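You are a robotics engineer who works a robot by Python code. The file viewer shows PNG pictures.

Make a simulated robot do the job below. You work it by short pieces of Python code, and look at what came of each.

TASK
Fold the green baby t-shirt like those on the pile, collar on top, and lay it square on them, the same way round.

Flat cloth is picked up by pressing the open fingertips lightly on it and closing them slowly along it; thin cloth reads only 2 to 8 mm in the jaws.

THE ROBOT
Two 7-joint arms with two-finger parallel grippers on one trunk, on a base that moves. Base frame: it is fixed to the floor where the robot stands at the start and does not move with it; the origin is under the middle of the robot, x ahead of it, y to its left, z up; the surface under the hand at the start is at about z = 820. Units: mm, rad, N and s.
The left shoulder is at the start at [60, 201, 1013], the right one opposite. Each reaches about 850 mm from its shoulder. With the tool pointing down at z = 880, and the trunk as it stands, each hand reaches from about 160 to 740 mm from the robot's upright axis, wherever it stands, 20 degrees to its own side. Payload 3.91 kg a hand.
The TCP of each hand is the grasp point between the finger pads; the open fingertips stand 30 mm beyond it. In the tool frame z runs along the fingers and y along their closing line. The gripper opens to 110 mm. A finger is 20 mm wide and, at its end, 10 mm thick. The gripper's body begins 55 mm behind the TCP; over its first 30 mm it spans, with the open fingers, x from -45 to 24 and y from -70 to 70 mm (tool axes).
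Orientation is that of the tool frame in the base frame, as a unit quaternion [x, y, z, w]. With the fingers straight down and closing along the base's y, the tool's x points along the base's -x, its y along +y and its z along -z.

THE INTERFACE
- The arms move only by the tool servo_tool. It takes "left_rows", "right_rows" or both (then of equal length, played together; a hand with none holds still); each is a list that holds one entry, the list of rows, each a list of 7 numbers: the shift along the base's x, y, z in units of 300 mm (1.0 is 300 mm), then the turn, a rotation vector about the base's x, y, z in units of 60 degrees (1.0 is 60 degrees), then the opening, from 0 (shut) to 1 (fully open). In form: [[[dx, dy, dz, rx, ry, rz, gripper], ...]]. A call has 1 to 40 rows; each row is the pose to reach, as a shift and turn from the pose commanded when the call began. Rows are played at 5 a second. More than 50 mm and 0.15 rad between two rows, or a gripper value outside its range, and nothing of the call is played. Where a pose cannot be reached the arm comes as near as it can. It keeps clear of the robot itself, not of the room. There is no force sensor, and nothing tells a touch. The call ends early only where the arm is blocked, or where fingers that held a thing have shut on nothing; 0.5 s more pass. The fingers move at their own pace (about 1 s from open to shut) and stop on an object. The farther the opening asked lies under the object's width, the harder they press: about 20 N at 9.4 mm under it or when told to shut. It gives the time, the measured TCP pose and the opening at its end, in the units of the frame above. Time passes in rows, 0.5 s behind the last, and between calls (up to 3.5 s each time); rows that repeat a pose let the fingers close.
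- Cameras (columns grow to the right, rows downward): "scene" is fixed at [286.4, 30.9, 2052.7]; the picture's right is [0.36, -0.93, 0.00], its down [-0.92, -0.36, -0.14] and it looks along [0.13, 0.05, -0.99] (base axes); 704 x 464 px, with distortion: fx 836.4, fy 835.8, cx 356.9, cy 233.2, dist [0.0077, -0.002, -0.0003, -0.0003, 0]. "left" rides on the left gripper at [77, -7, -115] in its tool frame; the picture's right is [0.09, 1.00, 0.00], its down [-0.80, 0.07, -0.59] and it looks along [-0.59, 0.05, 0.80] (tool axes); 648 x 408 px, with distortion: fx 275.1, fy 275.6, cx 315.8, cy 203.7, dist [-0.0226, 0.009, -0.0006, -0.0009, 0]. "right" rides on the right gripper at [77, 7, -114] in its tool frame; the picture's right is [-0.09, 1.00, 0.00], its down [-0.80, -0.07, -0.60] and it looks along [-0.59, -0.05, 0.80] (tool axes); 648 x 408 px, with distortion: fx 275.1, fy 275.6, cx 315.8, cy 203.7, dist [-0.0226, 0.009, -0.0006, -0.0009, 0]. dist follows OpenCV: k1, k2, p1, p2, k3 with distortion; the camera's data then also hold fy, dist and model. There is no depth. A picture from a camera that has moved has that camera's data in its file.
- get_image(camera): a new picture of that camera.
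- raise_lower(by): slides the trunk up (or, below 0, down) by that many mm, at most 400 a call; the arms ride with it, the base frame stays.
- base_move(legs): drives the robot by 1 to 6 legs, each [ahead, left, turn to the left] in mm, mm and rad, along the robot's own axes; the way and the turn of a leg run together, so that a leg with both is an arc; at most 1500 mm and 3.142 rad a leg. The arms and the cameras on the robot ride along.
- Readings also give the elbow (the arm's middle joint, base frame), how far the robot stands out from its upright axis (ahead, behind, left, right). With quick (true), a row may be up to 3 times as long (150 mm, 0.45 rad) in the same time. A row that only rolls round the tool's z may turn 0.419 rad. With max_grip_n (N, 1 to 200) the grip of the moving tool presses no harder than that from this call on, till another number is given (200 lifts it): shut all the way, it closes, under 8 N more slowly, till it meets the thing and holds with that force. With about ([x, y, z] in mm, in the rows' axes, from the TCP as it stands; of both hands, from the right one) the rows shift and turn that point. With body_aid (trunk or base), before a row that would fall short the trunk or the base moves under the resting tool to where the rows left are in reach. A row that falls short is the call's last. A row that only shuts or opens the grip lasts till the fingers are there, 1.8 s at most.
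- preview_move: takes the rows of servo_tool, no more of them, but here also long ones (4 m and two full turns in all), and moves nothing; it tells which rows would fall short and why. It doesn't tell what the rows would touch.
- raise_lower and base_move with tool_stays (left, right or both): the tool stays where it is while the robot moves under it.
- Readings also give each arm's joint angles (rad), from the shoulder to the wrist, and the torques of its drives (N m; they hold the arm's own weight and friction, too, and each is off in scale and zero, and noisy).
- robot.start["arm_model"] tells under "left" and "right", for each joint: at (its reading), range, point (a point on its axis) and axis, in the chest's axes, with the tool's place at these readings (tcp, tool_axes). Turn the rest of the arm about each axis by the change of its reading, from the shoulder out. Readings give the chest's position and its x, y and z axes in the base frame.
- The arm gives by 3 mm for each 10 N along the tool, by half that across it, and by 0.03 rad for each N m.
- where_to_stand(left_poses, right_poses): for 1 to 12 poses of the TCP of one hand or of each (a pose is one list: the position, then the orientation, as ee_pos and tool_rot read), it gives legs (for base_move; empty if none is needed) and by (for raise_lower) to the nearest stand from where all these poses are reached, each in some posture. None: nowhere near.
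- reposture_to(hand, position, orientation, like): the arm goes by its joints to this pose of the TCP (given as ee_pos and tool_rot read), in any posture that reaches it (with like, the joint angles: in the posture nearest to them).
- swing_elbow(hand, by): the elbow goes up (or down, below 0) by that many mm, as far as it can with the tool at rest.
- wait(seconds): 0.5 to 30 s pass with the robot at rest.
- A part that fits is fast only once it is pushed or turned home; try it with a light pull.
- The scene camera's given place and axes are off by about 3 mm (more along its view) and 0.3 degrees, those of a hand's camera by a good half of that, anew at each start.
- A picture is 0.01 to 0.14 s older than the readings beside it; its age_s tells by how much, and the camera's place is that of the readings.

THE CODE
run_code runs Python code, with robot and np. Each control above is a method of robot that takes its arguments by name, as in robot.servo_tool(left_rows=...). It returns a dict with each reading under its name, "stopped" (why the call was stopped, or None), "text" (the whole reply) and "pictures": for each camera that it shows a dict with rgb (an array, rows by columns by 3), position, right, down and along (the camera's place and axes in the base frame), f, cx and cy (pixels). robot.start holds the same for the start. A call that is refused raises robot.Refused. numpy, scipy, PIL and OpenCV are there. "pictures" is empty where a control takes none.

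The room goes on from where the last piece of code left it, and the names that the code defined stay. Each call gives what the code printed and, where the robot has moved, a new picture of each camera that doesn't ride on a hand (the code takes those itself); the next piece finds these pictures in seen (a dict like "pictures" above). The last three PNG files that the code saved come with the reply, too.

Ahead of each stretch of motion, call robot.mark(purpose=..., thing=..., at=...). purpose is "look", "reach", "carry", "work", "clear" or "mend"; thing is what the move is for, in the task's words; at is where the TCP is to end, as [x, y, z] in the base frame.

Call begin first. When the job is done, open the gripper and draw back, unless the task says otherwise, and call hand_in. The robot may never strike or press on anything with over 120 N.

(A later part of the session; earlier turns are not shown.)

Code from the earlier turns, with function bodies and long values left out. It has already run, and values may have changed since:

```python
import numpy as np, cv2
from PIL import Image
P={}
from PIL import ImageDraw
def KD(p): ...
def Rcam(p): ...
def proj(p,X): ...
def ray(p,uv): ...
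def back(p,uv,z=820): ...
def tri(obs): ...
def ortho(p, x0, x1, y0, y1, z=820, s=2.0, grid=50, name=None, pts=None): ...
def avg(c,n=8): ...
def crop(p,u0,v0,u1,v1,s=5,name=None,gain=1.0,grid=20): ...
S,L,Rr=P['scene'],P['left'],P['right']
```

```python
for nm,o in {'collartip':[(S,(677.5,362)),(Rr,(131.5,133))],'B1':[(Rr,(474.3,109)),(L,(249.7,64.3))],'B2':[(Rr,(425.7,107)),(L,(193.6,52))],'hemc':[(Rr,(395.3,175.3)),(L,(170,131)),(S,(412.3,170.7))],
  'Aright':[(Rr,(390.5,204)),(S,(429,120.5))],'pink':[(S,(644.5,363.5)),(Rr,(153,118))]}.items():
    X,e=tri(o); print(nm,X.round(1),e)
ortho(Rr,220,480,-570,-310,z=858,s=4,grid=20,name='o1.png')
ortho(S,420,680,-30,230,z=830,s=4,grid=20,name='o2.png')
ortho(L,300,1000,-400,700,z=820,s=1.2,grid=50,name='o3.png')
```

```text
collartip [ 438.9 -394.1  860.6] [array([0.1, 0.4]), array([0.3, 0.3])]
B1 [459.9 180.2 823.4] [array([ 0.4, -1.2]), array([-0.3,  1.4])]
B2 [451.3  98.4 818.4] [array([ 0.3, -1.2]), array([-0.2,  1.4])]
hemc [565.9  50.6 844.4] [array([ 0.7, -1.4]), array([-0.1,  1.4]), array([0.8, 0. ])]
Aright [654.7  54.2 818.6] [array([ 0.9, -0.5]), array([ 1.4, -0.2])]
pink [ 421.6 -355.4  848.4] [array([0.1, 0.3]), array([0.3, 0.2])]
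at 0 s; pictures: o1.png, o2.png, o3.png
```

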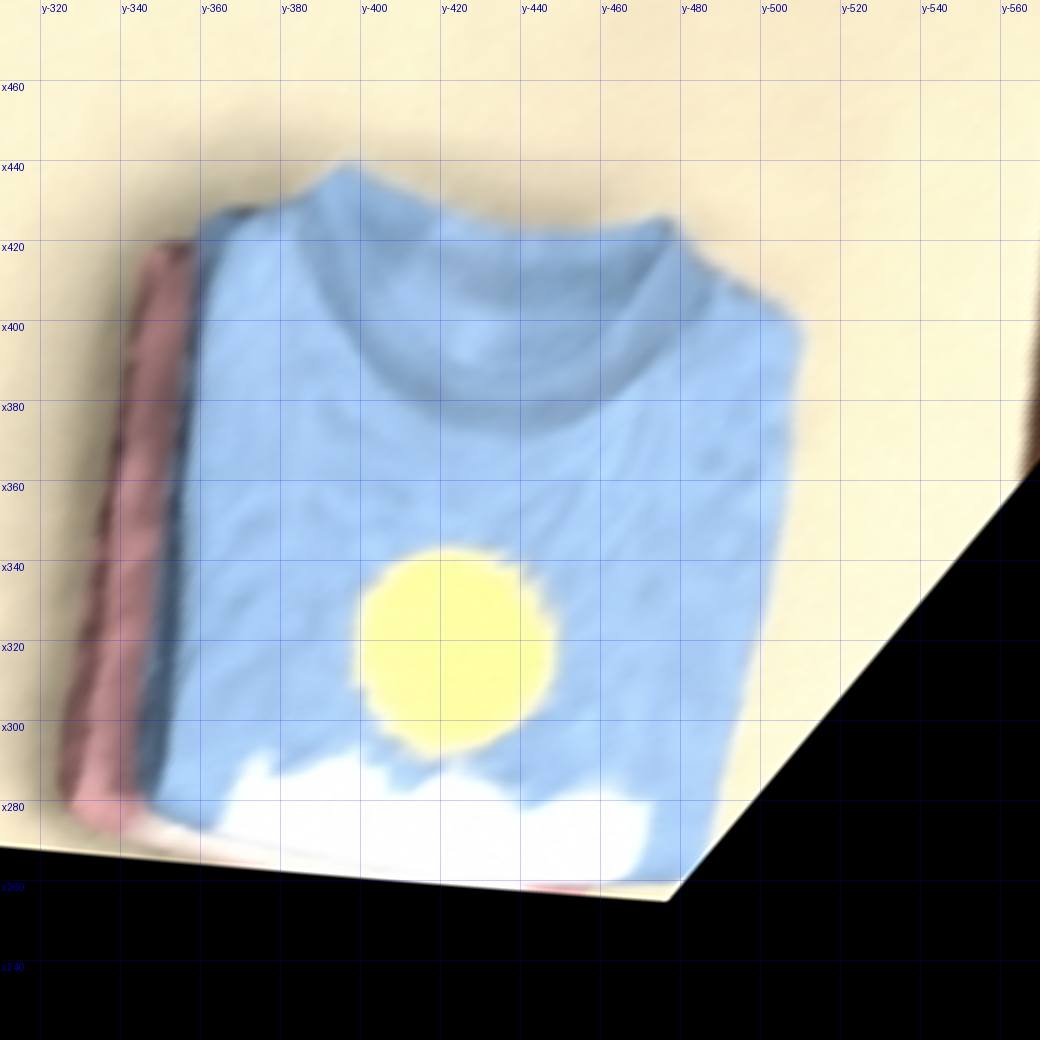

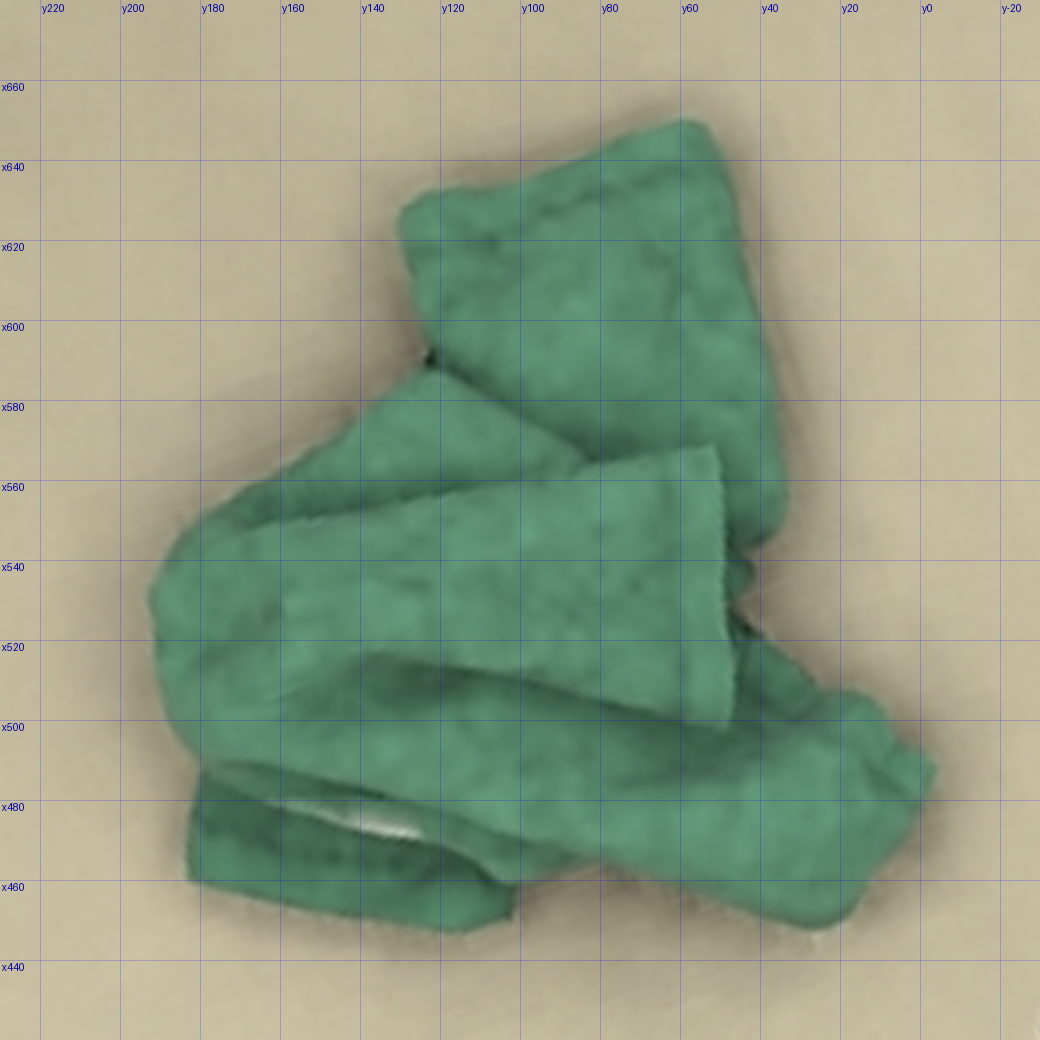

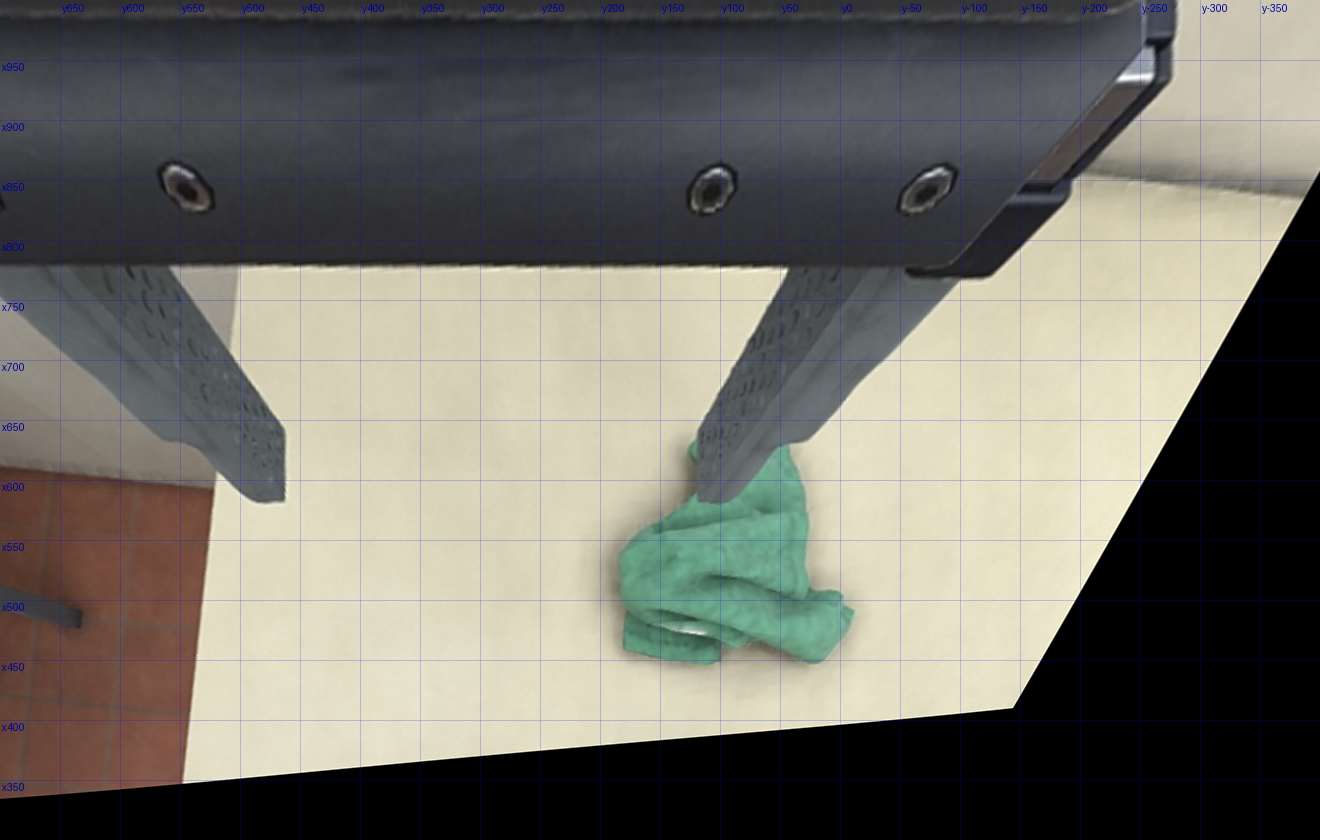

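```python
from scipy.spatial.transform import Rotation as Rot, Slerp
from scipy.interpolate import PchipInterpolator
R0=Rot.from_quat([0,1,0,0])
def ori(yaw=0,tilt=(0,0,0)):
    # yaw about z (deg) of the default down pose, then a lean given as base rotvec (deg)
    return Rot.from_rotvec(np.radians(tilt))*Rot.from_euler('z',yaw,degrees=True)*R0
st=robot.start
CMD={h:dict(p=np.array(st[h+'_ee_pos'],float),R=Rot.from_quat(st[h+'_tool_rot']),g=110.0) for h in('left','right')}
LAST=st
def tcp_from_tip(tip,R): return np.array(tip,float)-R.apply([0,0,30.])
def path(h,wps,n=None,v=40,w=0.12,ease=True):
    # wps: list of (p,R,g[mm]); smooth path from the commanded pose
    c=CMD[h]; ps=[c['p']];Rs=[c['R']];gs=[c['g']]
    for p,R,g in wps:
        ps.append(np.array(p,float) if p is not None else ps[-1]); Rs.append(R if R is not None else Rs[-1]); gs.append(g if g is not None else gs[-1])
    ps=np.array(ps)
    d=[max(np.linalg.norm(ps[i+1]-ps[i])/v,(Rs[i+1]*Rs[i].inv()).magnitude()/w,abs(gs[i+1]-gs[i])/40,1e-3) for i in range(len(ps)-1)]
    t=np.r_[0,np.cumsum(d)]
    if n is None: n=max(1,int(np.ceil(t[-1]*(1.25 if ease else 1))))
    u=np.arange(1,n+1)/n
    if ease: u=0.55*u+0.45*(3*u*u-2*u**3)
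    tt=np.clip(u*t[-1],0,t[-1])
    pp=PchipInterpolator(t,ps)(tt) if len(t)>2 else ps[0]+(ps[1]-ps[0])*(tt/t[-1])[:,None]
    RR=Slerp(t,Rot.concatenate(Rs))(tt); gg=np.interp(tt,t,gs)
    return [(pp[i],RR[i],gg[i]) for i in range(n)]
def rows(h,seq):
    c=CMD[h]
    return [[[*map(float,(np.array(p)-c['p'])/300),*map(float,(R*c['R'].inv()).as_rotvec()/np.radians(60)),float(np.clip(g/110,0,1))] for p,R,g in seq]]
def show(r):
    for h in('left','right'):
        e=np.array(r[h+'_ee_pos'])-CMD[h]['p']
        print(h,r[h+'_ee_pos'],'err',e.round(1),'rot err',round((Rot.from_quat(r[h+'_tool_rot'])*CMD[h]['R'].inv()).magnitude(),3),'w',r[h+'_gripper_width'],'elbow',r[h+'_elbow'])
        print('   q',r[h+'_joint angles'],'tq',r[h+'_joint torques'])
    print('t',r['time'],'stopped',r['stopped'],'chest',r['chest position'])
def play(left=None,right=None,quiet=False,**kw):
    global LAST
    seqs={h:s for h,s in(('left',left),('right',right)) if s}
    n=max(len(s) for s in seqs.values())
    seqs={h:s+[s[-1]]*(n-len(s)) for h,s in seqs.items()}
    r=robot.servo_tool(**{h+'_rows':rows(h,s) for h,s in seqs.items()},**kw); LAST=r
    for h,s in seqs.items(): CMD[h]=dict(p=np.array(s[-1][0],float),R=s[-1][1],g=s[-1][2])
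    if not quiet: show(r)
    if r['stopped']: print('STOPPED:',r['text'])
    return r
def both(lw,rw,**kw):
    n=max(len(path('left',lw,**kw)),len(path('right',rw,**kw)))
    return dict(left=path('left',lw,n=n,**kw),right=path('right',rw,n=n,**kw))
def prev(left=None,right=None):
    seqs={h:s for h,s in(('left',left),('right',right)) if s}
    n=max(len(s) for s in seqs.values())
    seqs={h:s+[s[-1]]*(n-len(s)) for h,s in seqs.items()}
    r=robot.preview_move(**{h+'_rows':rows(h,s) for h,s in seqs.items()}); print(r['text']); return r
s=path('left',[((515,120,990),ori(0),110)])
prev(left=s)
robot.mark(purpose='reach',thing='corner of the green t-shirt',at=[555,62,865])
r=play(left=s)
print(r['pictures'].keys())
L1=avg('left',6)
crop(L1,130,0,500,260,3,'c1.png',1.3)
ortho(L1,420,680,-30,230,z=838,s=4,grid=20,name='o2.png')
```

```text
every row is in reach
left [513.9, 119.9, 990.2] err [-1.1 -0.1  0.2] rot err 0.002 w 109.9 elbow [243.0, 245.0, 1294.0]
   q [-0.293, 0.602, 0.007, 1.414, -0.356, 1.253, 0.435] tq [-4.71, -20.0, 2.36, -5.41, -0.21, -0.15, -0.08]
right [368.7, -84.3, 1178.2] err [ 0.2 -0.4  0.4] rot err 0.0 w 109.9 elbow [127.0, -279.0, 1335.0]
   q [-0.51, 0.23, 0.187, 1.41, -0.311, 1.728, 0.682] tq [-3.13, -6.78, 1.92, -5.56, -0.02, -0.01, -0.03]
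t 2.6 stopped None chest [1.8, 0.0, 1013.0]
dict_keys([])
at 3 s; pictures: scene, c1.png, o2.png
```

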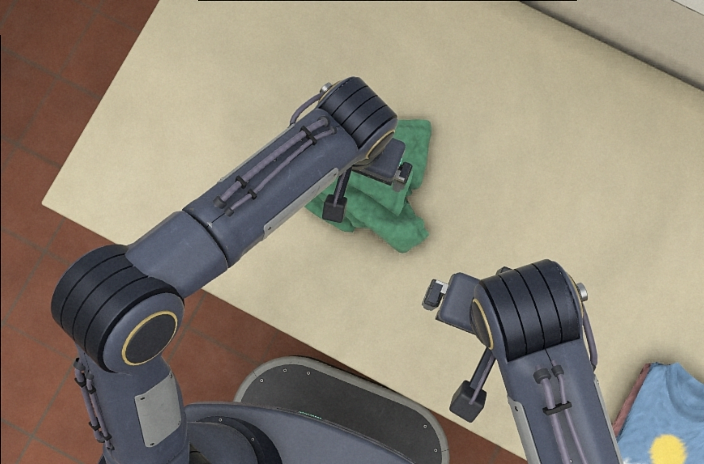

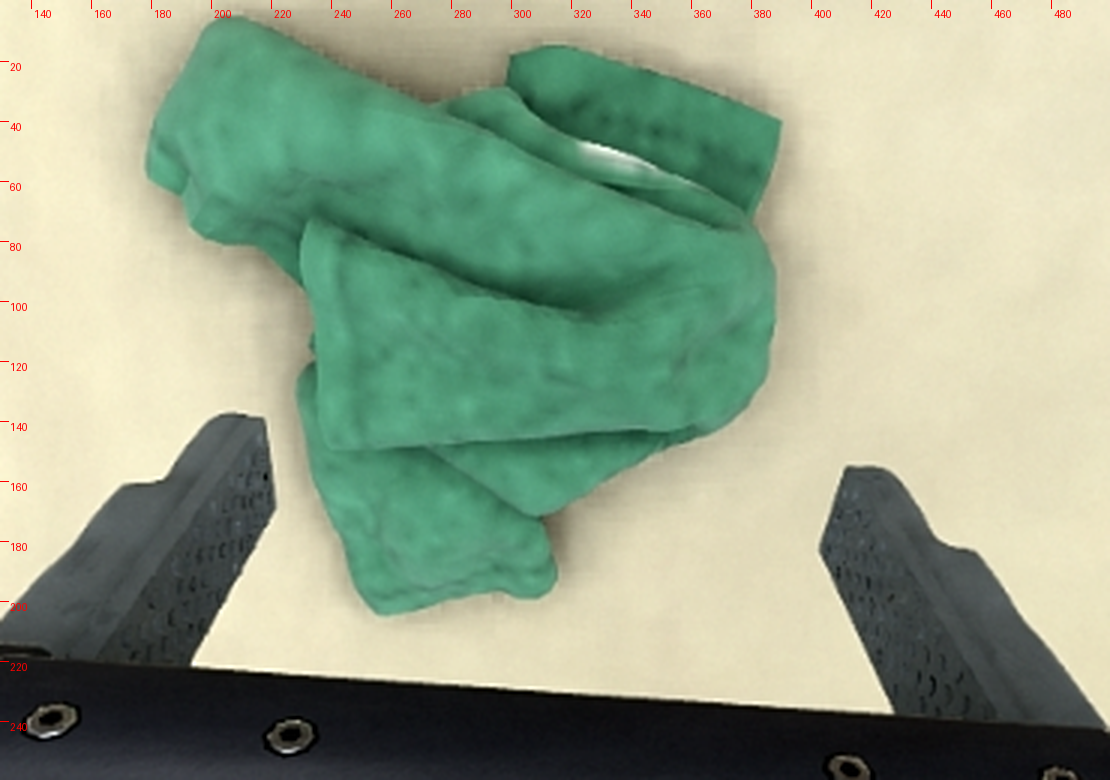

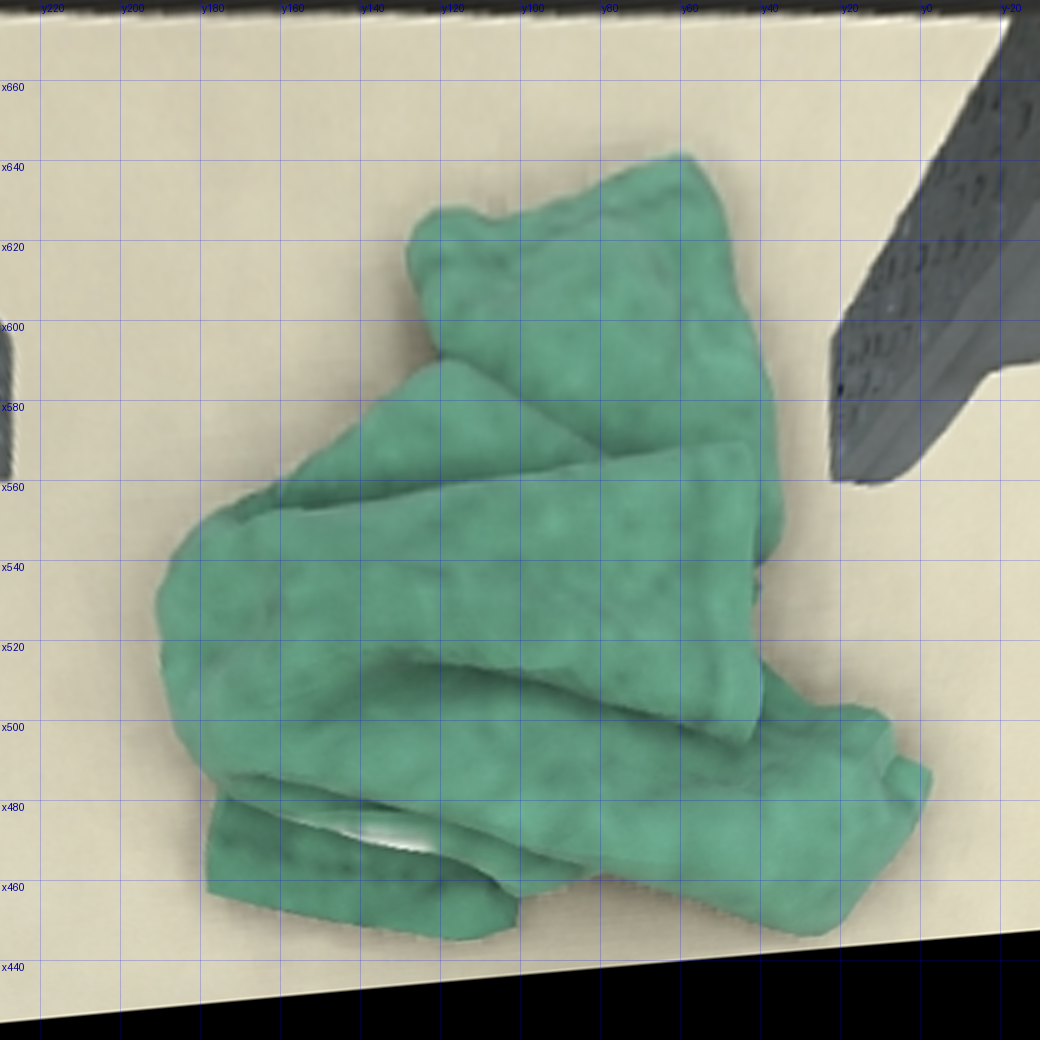

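```python
from scipy.optimize import least_squares
crop(L1,165,0,400,215,5,'c1.png',1.8,grid=10)
obs={'B1':[(S,(304,206)),(L,(249.7,64.3)),(Rr,(474.3,109)),(L1,(389.5,39.7))],
'B2':[(S,(352.3,231.5)),(L,(193.6,52)),(Rr,(425.7,107)),(L1,(299.3,17.7))],
'hemfold':[(S,(397.5,215.3)),(L,(154.5,85.3)),(L1,(233,72.5))],
'hemc':[(S,(412.3,170.7)),(Rr,(395.3,175.3)),(L1,(238.7,149))],
'c4':[(S,(428.5,234)),(L,(124,75)),(L1,(178.5,58.5)),(Rr,(363.3,133))],
'tri':[(S,(373,142.5)),(L1,(310,171.5))],
'Aright':[(Rr,(390.5,204)),(S,(429,120.5)),(L1,(256,204))]}
for nm,o in obs.items():
    X,e=tri(o); print(nm,X.round(1),e)
```

```text
B1 [459.7 181.2 823.9] [array([1. , 1.6]), array([0.4, 1.4]), array([ 1.2, -1.3]), array([-0.2,  2.5])]
B2 [450.8 100.  819.9] [array([1.4, 1.6]), array([0.4, 1.2]), array([ 1.6, -1.3]), array([-0.1,  2.5])]
hemfold [492.5  47.7 851.6] [array([-0.1,  1.1]), array([-0.1,  0.3]), array([0.8, 1.4])]
hemc [562.9  48.6 853.1] [array([1.8, 1.1]), array([ 0.8, -0.3]), array([1.7, 1.2])]
c4 [488.4  -7.2 826.3] [array([1.8, 1. ]), array([0.3, 0.3]), array([ 0.9, -0.9]), array([1.1, 0.4])]
tri [582.9 120.3 850.2] [array([0.2, 0.1]), array([0.4, 0.1])]
Aright [654.8  54.3 818.6] [array([ 0.9, -0.4]), array([ 1.3, -0.3]), array([-0.1, -0.2])]
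at 3 s; pictures: c1.png
```

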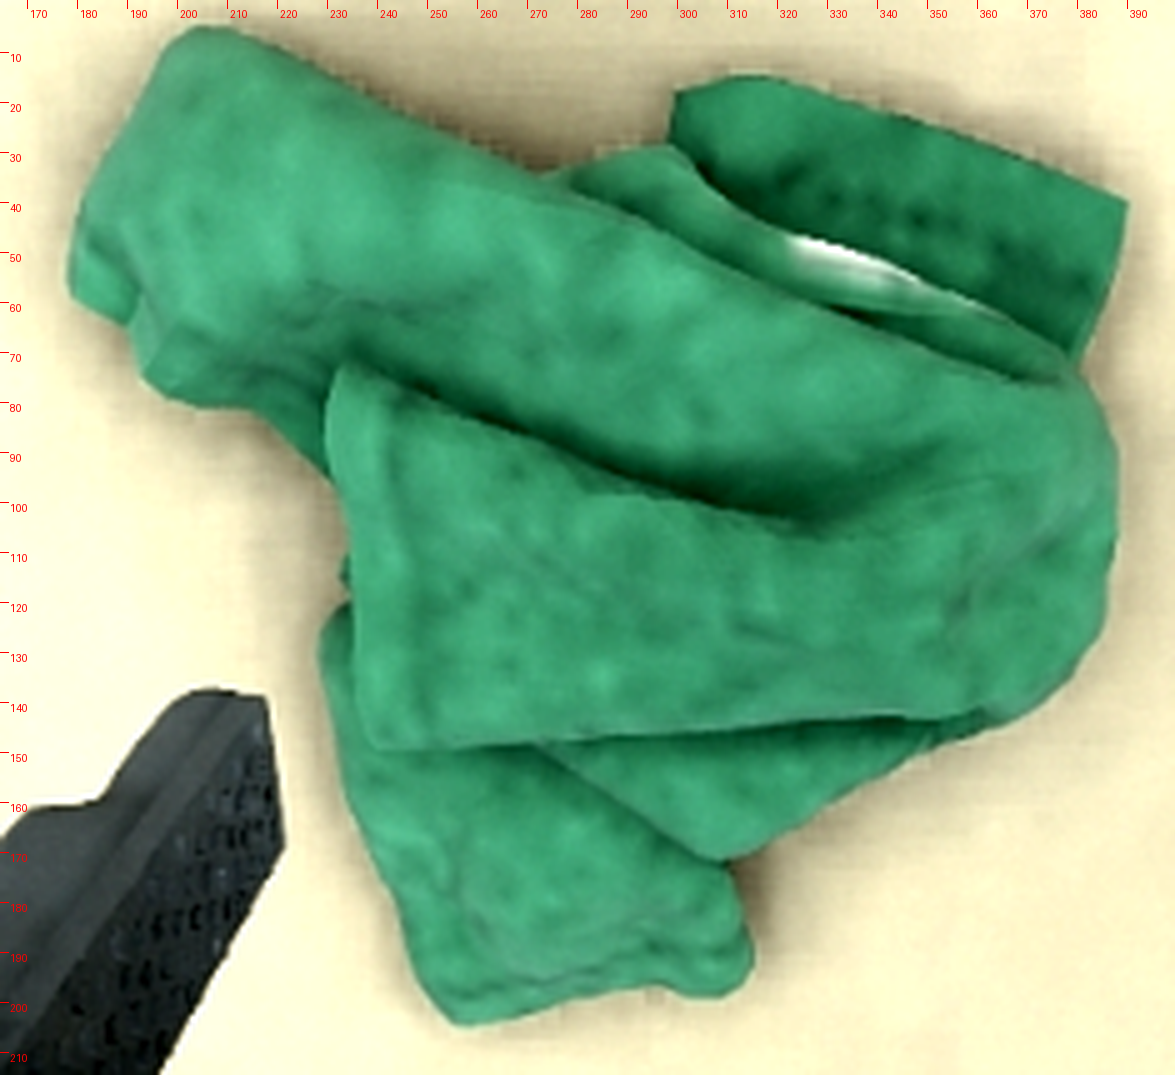

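```python
from scipy.ndimage import gaussian_filter, uniform_filter
def warp(p,x0,x1,y0,y1,z,s=1.0,off=(0,0)):
    H=int((x1-x0)*s);W=int((y1-y0)*s)
    xs=x1-(np.arange(H)+.5)/s; ys=y1-(np.arange(W)+.5)/s
    XX,YY=np.meshgrid(xs,ys,indexing='ij')
    uv=(proj(p,np.c_[XX.ravel(),YY.ravel(),np.full(H*W,z)])+off).astype(np.float32)
    g=np.log(p['rgb'].astype(np.float32).mean(2)+5)
    return cv2.remap(g,uv[:,0].reshape(H,W),uv[:,1].reshape(H,W),cv2.INTER_CUBIC)
def sweep(views,box,zs,sig=5):
    sc=[]
    for z in zs:
        ws=[]
        for p,off in views:
            w=warp(p,*box,z,off=off); w=gaussian_filter(w,1.0)-gaussian_filter(w,5); ws.append(w/np.sqrt(gaussian_filter(w*w,sig)+1e-5))
        t=0;k=0
        for i in range(len(ws)):
            for j in range(i): t=t+gaussian_filter(ws[i]*ws[j],sig);k+=1
        sc.append(t/k)
    sc=np.array(sc); return np.array(zs)[sc.argmax(0)],sc.max(0)
box=(430,670,-20,210)
Z,C=sweep([(S,(-1,-1)),(L1,(-.3,-1.3)),(L,(-.3,-1))],box,np.arange(812,885,1.0))
np.set_printoptions(linewidth=200,suppress=True)
print('y   ',np.arange(190,0,-10))
for x in range(650,440,-10):
    print(x,[int(Z[670-x,210-y]) if C[670-x,210-y]>.45 else 0 for y in range(190,0,-10)])
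print(tri([(S,(419.5,187)),(L1,(229,125)),(Rr,(383.5,162))]))
print(tri([(S,(411.5,193)),(L1,(233,115))]))
```

```text
y    [190 180 170 160 150 140 130 120 110 100  90  80  70  60  50  40  30  20  10]
650 [0, 0, 0, 0, 0, 0, 0, 0, 0, 0, 0, 0, 0, 829, 0, 0, 0, 0, 0]
640 [0, 0, 0, 0, 0, 0, 0, 0, 0, 0, 0, 0, 0, 0, 0, 0, 0, 0, 0]
630 [0, 0, 0, 0, 826, 0, 836, 836, 0, 0, 0, 0, 0, 0, 0, 820, 812, 0, 0]
620 [0, 0, 0, 814, 818, 0, 826, 841, 0, 0, 0, 0, 0, 0, 0, 822, 816, 0, 0]
610 [0, 0, 0, 815, 835, 820, 828, 0, 0, 0, 0, 0, 0, 0, 0, 825, 0, 0, 0]
600 [0, 0, 0, 828, 850, 828, 829, 0, 0, 0, 0, 0, 0, 0, 834, 828, 820, 0, 0]
590 [0, 0, 0, 812, 855, 838, 0, 0, 0, 0, 0, 850, 843, 0, 836, 829, 825, 815, 0]
580 [0, 831, 0, 855, 866, 0, 0, 0, 857, 0, 852, 0, 0, 0, 0, 829, 825, 0, 0]
570 [0, 0, 0, 0, 0, 0, 0, 0, 0, 857, 0, 849, 844, 0, 0, 0, 826, 0, 0]
560 [0, 0, 0, 850, 853, 0, 0, 0, 860, 859, 857, 857, 856, 857, 0, 0, 828, 0, 0]
550 [0, 851, 854, 855, 858, 861, 864, 866, 867, 866, 863, 865, 862, 859, 0, 0, 830, 0, 0]
540 [0, 853, 860, 868, 870, 872, 873, 872, 870, 868, 865, 864, 861, 858, 0, 839, 0, 0, 812]
530 [841, 0, 0, 0, 0, 0, 0, 873, 872, 868, 865, 861, 859, 856, 0, 841, 832, 832, 820]
520 [839, 0, 0, 869, 875, 838, 878, 876, 875, 0, 866, 864, 859, 856, 0, 0, 856, 841, 812]
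510 [828, 0, 864, 875, 874, 848, 874, 865, 864, 864, 865, 866, 862, 858, 0, 0, 0, 823, 830]
500 [0, 831, 867, 868, 871, 865, 881, 878, 874, 870, 865, 860, 856, 854, 852, 848, 840, 838, 835]
490 [816, 821, 0, 851, 867, 884, 866, 868, 867, 0, 863, 859, 861, 857, 851, 849, 848, 843, 838]
480 [822, 822, 835, 856, 856, 853, 853, 0, 867, 866, 864, 0, 858, 853, 852, 852, 848, 0, 842]
470 [822, 823, 825, 825, 837, 841, 845, 844, 861, 862, 863, 862, 861, 862, 856, 853, 0, 0, 831]
460 [821, 822, 822, 820, 822, 822, 853, 846, 841, 857, 855, 845, 837, 822, 0, 0, 0, 0, 0]
450 [0, 812, 822, 821, 821, 820, 0, 0, 828, 823, 0, 0, 0, 0, 0, 0, 0, 0, 0]
(array([550.68167635,  31.61775476, 822.35276432]), [array([0.9, 0.7]), array([0.8, 0.6]), array([ 0.4, -0.1])])
(array([534.28457337,  40.54191851, 837.63789358]), [array([0.1, 0.6]), array([0.5, 0.9])])
at 3 s; pictures: none, as the robot has not moved
```

```python
Rg=ori(0,(40,0,0)); print(Rg.apply([0,0,1]),Rg.apply([0,1,0]))
T=np.array([546,64.5,850]); G=tcp_from_tip(T,Rg); zt=Rg.apply([0,0,1])
mv=both([(G-45*zt,Rg,40)],[((400,-200,1120),ori(0),110)])
prev(**mv)
robot.mark(purpose='reach',thing='corner of the green t-shirt',at=G.tolist())
r=play(**mv)
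L2=avg('left',4)
im=crop(L2,150,0,500,260,3,None,1.3)
d=ImageDraw.Draw(im)
for X in [T,T+20*Rg.apply([0,1,0]),T-20*Rg.apply([0,1,0]),(563,49,854),(546,48,855)]:
    u,v=proj(L2,X)[0]; c=(u-150+.5)*3; rr=(v+.5)*3; d.ellipse([c-4,rr-4,c+4,rr+4],outline='red')
im.save('c1.png')
```

```text
[ 0.          0.64278761 -0.76604444] [0.         0.76604444 0.64278761]
every row is in reach
left [544.8, 15.8, 908.7] err [-1.2 -0.5  1.2] rot err 0.003 w 40.0 elbow [312.0, 57.0, 1187.0]
   q [-0.66, 1.229, -0.187, 0.939, -0.668, 1.63, 0.733] tq [-5.18, -28.13, 0.8, -5.48, -1.0, 0.47, -0.16]
right [398.6, -200.1, 1120.7] err [-1.4 -0.1  0.7] rot err 0.003 w 109.9 elbow [103.0, -305.0, 1332.0]
   q [-0.272, 0.133, 0.047, 1.571, -0.337, 1.553, 0.347] tq [-3.17, -7.24, 2.12, -5.84, -0.03, 0.06, 0.0]
t 5.4 stopped None chest [2.0, -0.9, 1013.0]
at 5 s; pictures: scene, c1.png
```

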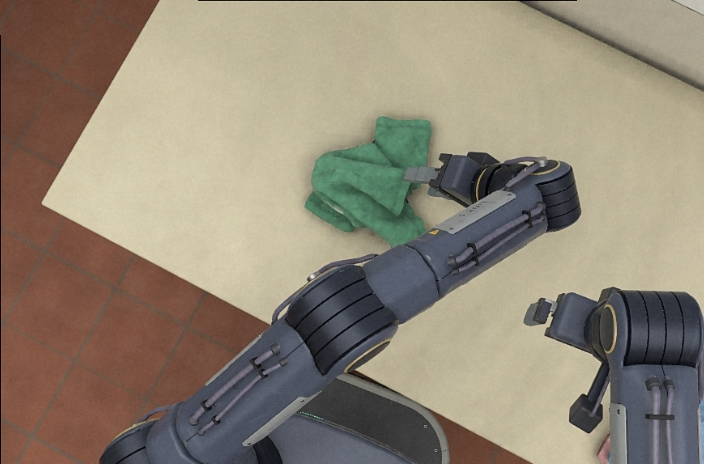

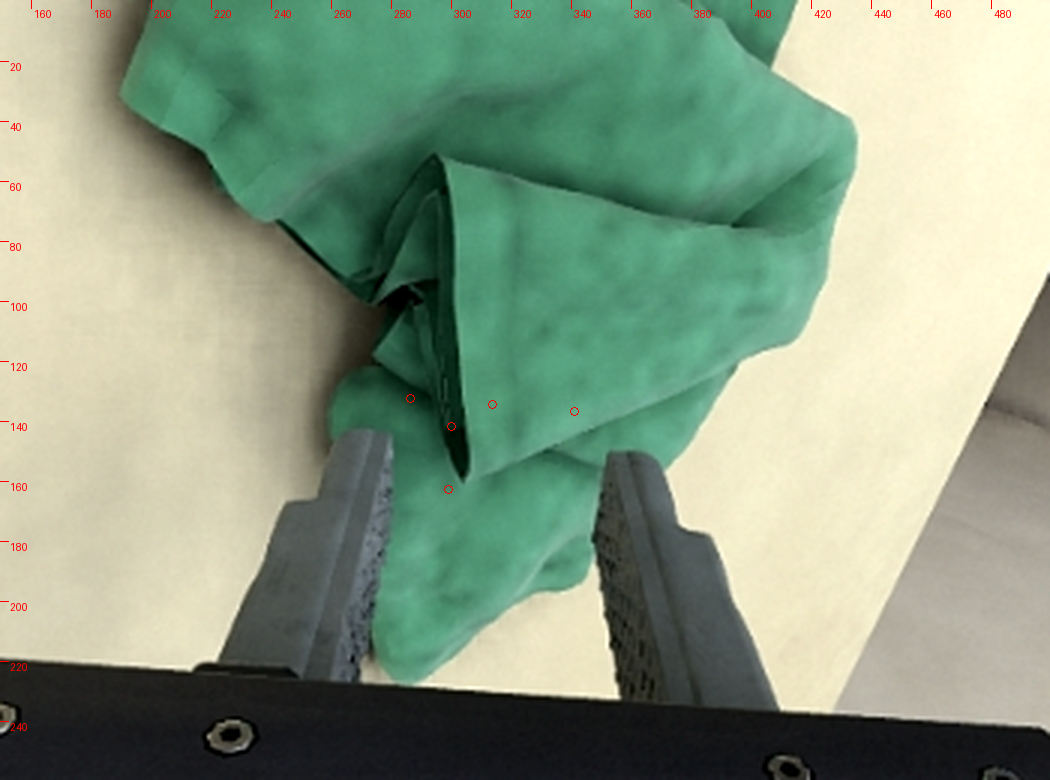

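```python
a=L2['rgb'].astype(float)/255
L2g=dict(L2); L2g['rgb']=(255*a**0.55).astype(np.uint8)
crop(L2g,180,10,340,175,7,'c1.png',1.5,grid=10)
print(tri([(L2,(304.5,160)),(L1,(238.7,149)),(S,(412.3,170.7))]))
print(tri([(L2,(295,51)),(L1,(233,72.5)),(S,(397.5,215.3))]))
```

```text
(array([560.15203088,  50.07338229, 858.67389236]), [array([-0.1,  1.4]), array([1.8, 1.2]), array([0.4, 1.6])])
(array([492.93907994,  46.99742679, 847.46910161]), [array([0.8, 2.2]), array([1.2, 0.8]), array([0.4, 1.4])])
at 5 s; pictures: c1.png
```

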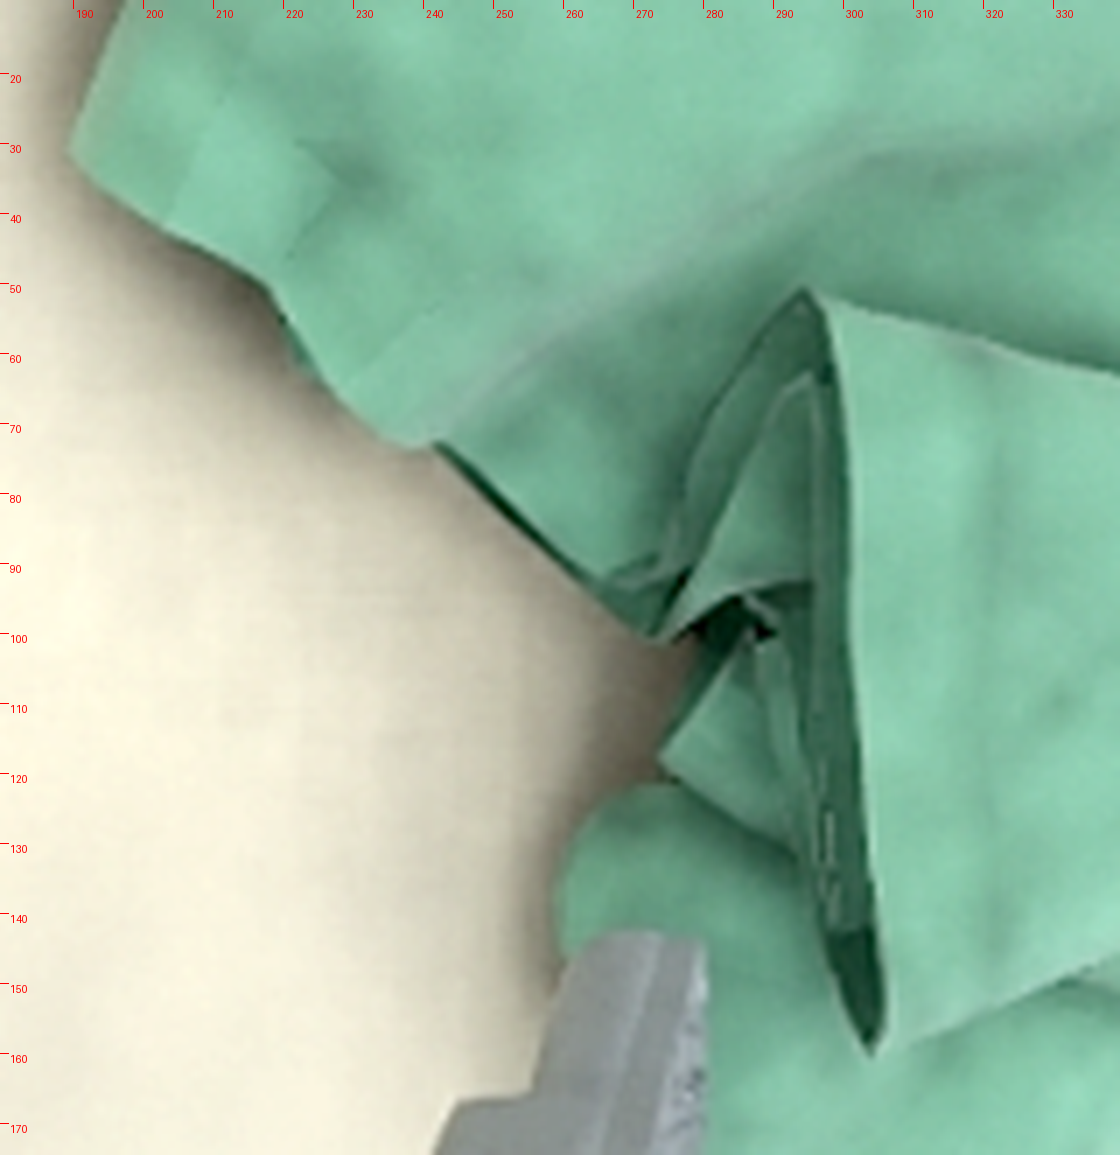

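```python
print(CMD['left']['p'],robot.get_image(camera='left')['left_ee_pos'])
T=np.array([552,66,851]); G=tcp_from_tip(T,Rg)
s=path('left',[(G,Rg,40)],n=4)
s+=[(G,Rg,g) for g in (30,20,10,0,0)]
robot.mark(purpose='reach',thing='hem corner of the green t-shirt',at=G.tolist())
r=play(left=s)
L3=avg('left',3)
crop(L3,150,0,500,260,3,'c1.png',1.3)
```

```text
Traceback (most recent call last):
  File "code11", line 2, in <module>
    print(CMD['left']['p'],robot.get_image(camera='left')['left_ee_pos'])
                           ~~~~~~~~~~~~~~~~~~~~~~~~~~~~~~^^^^^^^^^^^^^^^
KeyError: 'left_ee_pos'
at 5 s; pictures: none, as the robot has not moved
```

```python
print(CMD['left']['p'],LAST['left_ee_pos'])
T=np.array([552,66,851]); G=tcp_from_tip(T,Rg)
s=path('left',[(G,Rg,40)],n=4)
s+=[(G,Rg,g) for g in (30,20,10,0,0)]
robot.mark(purpose='reach',thing='hem corner of the green t-shirt',at=G.tolist())
r=play(left=s)
L3=avg('left',3)
crop(L3,150,0,500,260,3,'c1.png',1.3)
```

```text
[546.          16.29092927 907.45333323] [544.8, 15.8, 908.7]
left [550.3, 45.9, 875.0] err [-1.7 -0.8  1. ] rot err 0.003 w 4.1 elbow [321.0, 69.0, 1182.0]
   q [-0.611, 1.229, -0.204, 1.026, -0.686, 1.52, 0.752] tq [-5.35, -27.22, 0.77, -5.23, -1.01, 0.51, -0.17]
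right [398.6, -200.0, 1120.8] err [-1.4  0.   0.8] rot err 0.003 w 109.9 elbow [103.0, -305.0, 1332.0]
   q [-0.272, 0.133, 0.047, 1.571, -0.337, 1.553, 0.347] tq [-3.03, -6.72, 2.13, -5.63, -0.05, -0.01, -0.02]
t 13.4 stopped None chest [2.0, -0.9, 1013.0]
at 13 s; pictures: scene, c1.png
```

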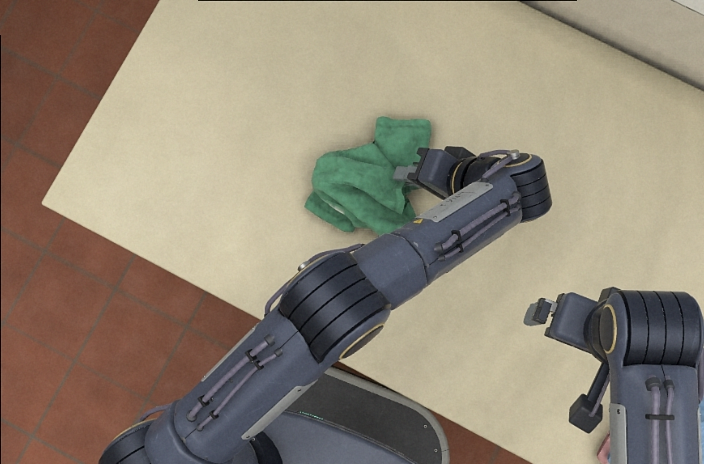

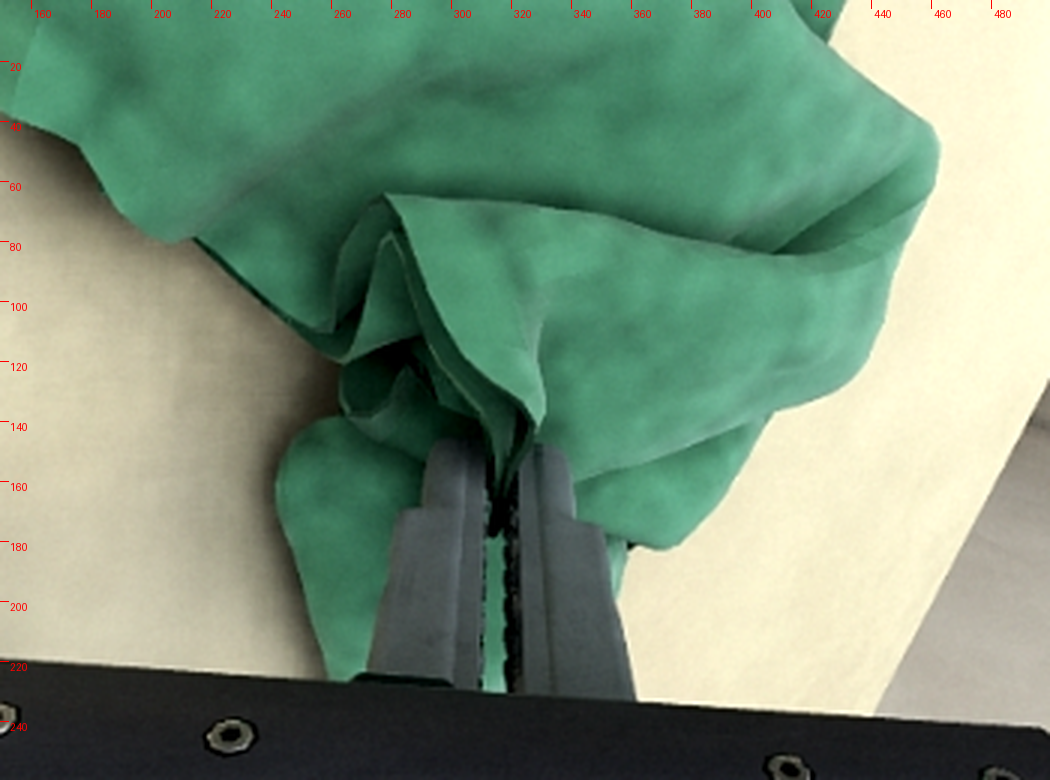

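```python
s=path('left',[((550,70,930),ori(0,(30,0,0)),0),((540,200,1090),ori(0),0)],v=35)
prev(left=s)
robot.mark(purpose='work',thing='green t-shirt (unfold the heap)',at=[540,200,1090])
r=play(left=s)
def snap(cams=('scene','left','right'),n=3,save=True):
    out={c:avg(c,n) for c in cams}
    if save:
        for c in cams:
            if c!='scene':
                im=Image.fromarray(out[c]['rgb']); im.resize((im.width*2,im.height*2),Image.LANCZOS).save(c+'.png')
    return out
V=snap()
crop(V['scene'],220,60,500,300,4,'c1.png',1.2)
```

```text
every row is in reach
left [539.0, 199.6, 1091.3] err [-1.  -0.4  1.3] rot err 0.003 w 4.1 elbow [231.0, 262.0, 1298.0]
   q [-0.232, 0.546, -0.045, 1.098, -0.323, 1.566, 0.206] tq [-4.25, -18.96, 2.05, -6.29, -0.32, 0.04, -0.16]
right [398.6, -199.2, 1120.9] err [-1.4  0.8  0.9] rot err 0.003 w 109.9 elbow [103.0, -305.0, 1332.0]
   q [-0.272, 0.133, 0.047, 1.571, -0.337, 1.553, 0.347] tq [-3.1, -6.44, 2.12, -5.8, -0.06, -0.02, 0.0]
t 15.9 stopped None chest [1.8, -0.1, 1013.0]
at 17 s; pictures: scene, left.png, right.png, c1.png
```

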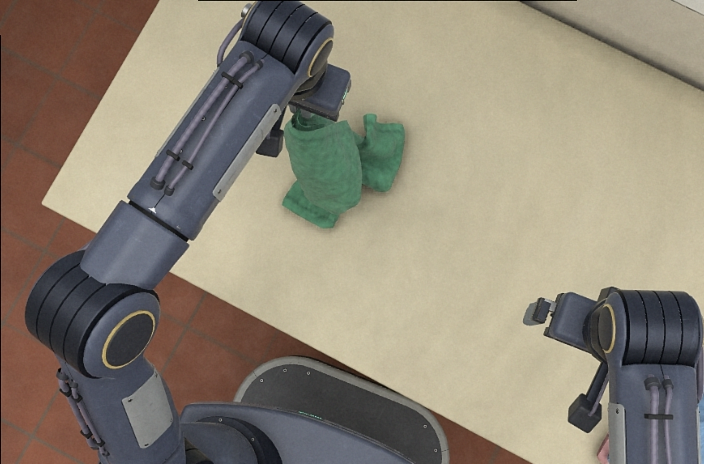

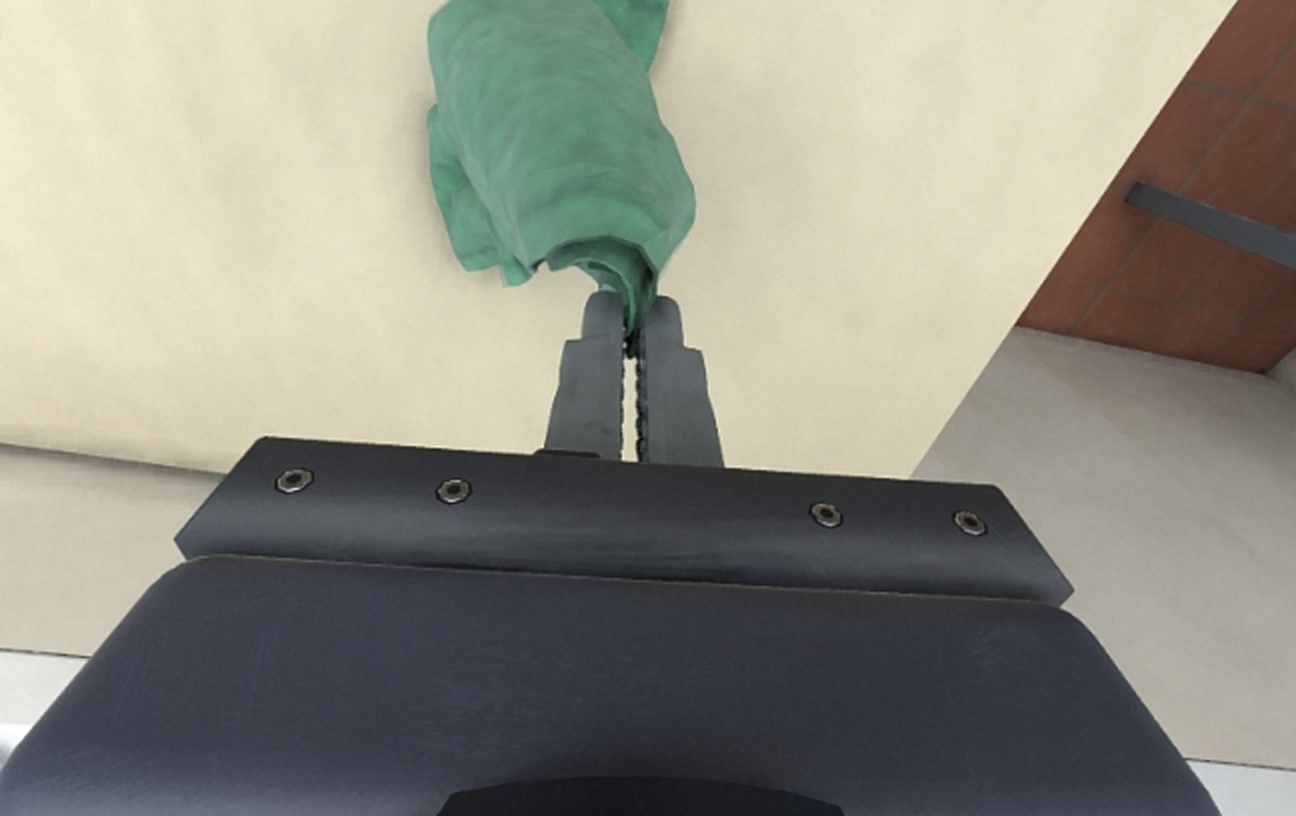

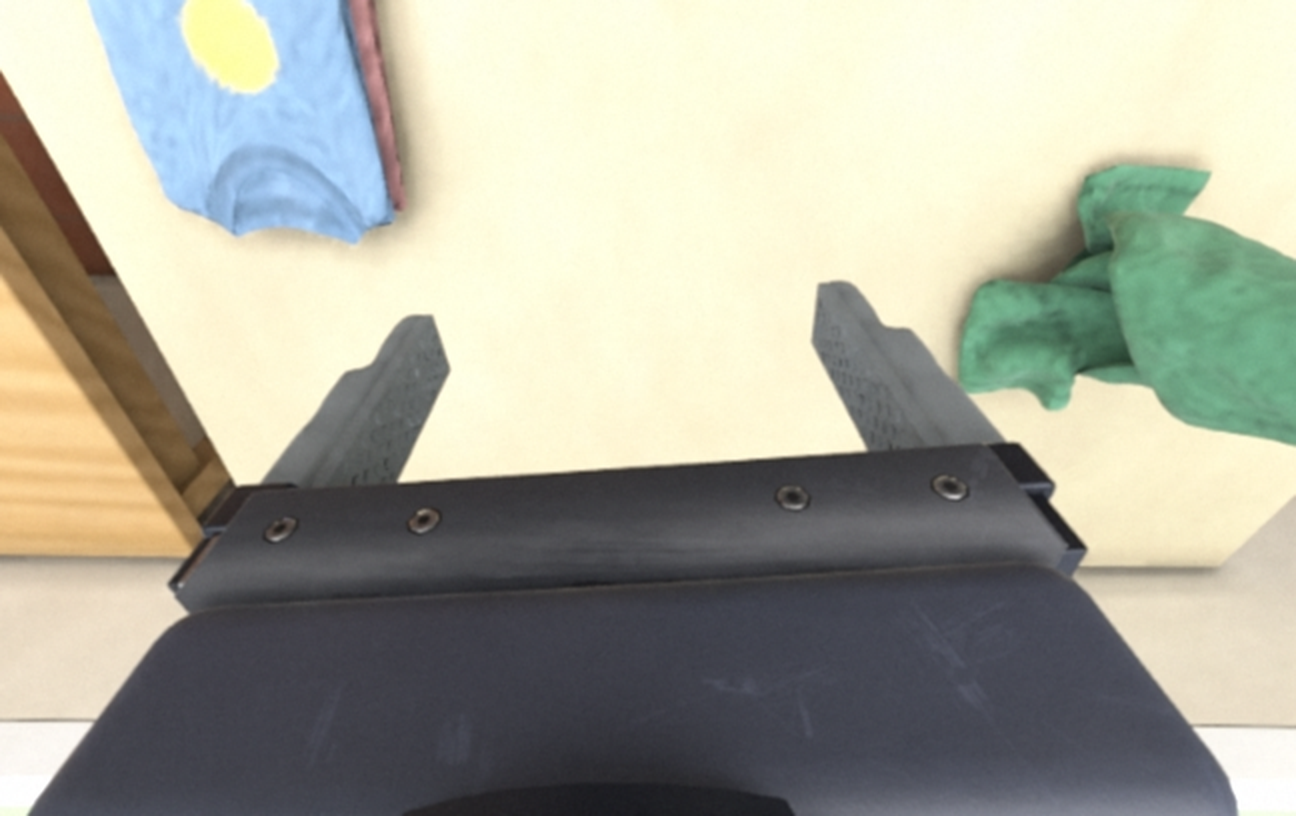

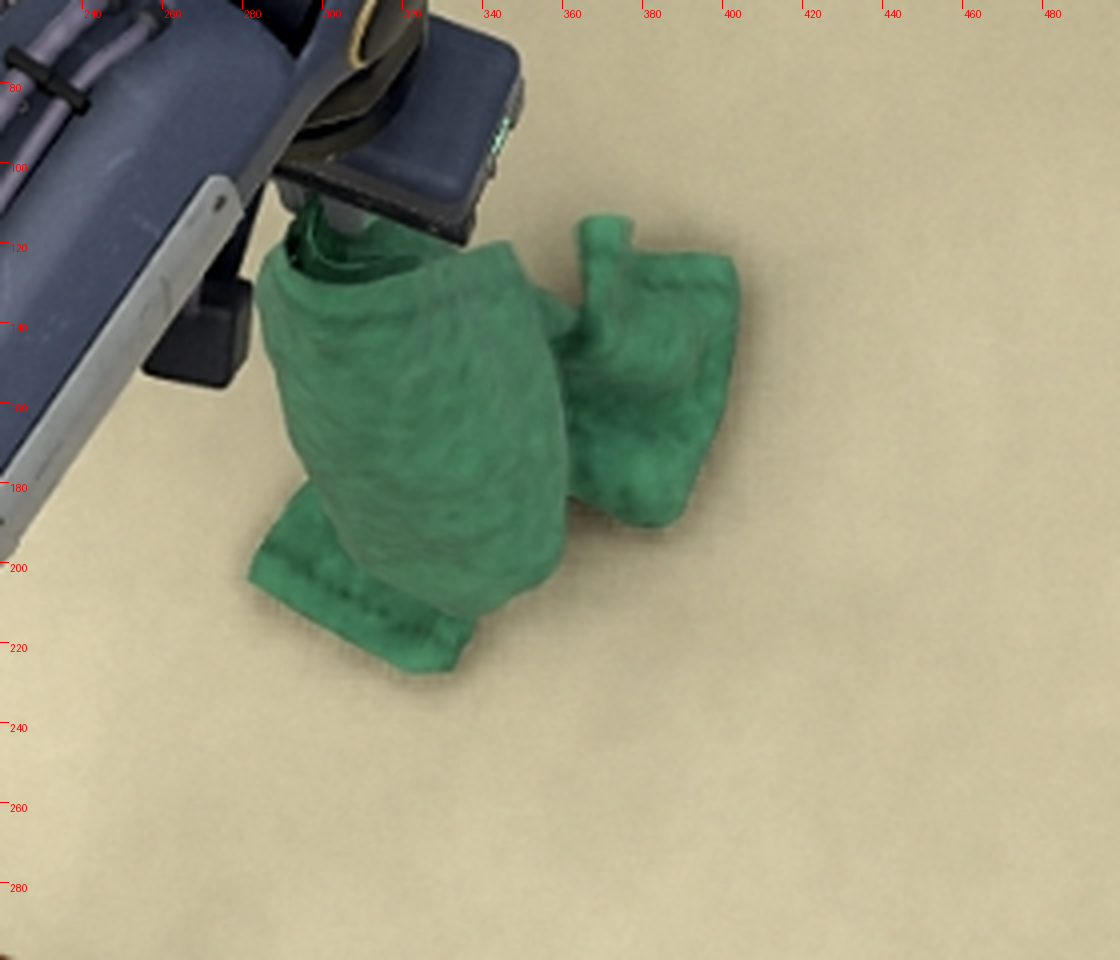

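```python
def gam(p,g=0.6):
    q=dict(p); q['rgb']=(255*(p['rgb']/255.)**g).astype(np.uint8); return q
V1=snap(n=5,save=False)
crop(gam(V1['left']),200,0,370,185,6,'c1.png',1.5,grid=10)
crop(gam(V1['right']),470,70,648,230,6,'c2.png',1.5,grid=10)
crop(gam(V1['scene']),270,95,415,235,7,'c3.png',1.5,grid=10)
print(tri([(V1['scene'],(347,120)),(V1['left'],(263,138))]))
```

```text
(array([569.36653786, 154.76365438, 966.15029943]), [array([0.2, 1.1]), array([0.8, 1.4])])
at 17 s; pictures: c1.png, c2.png, c3.png
```

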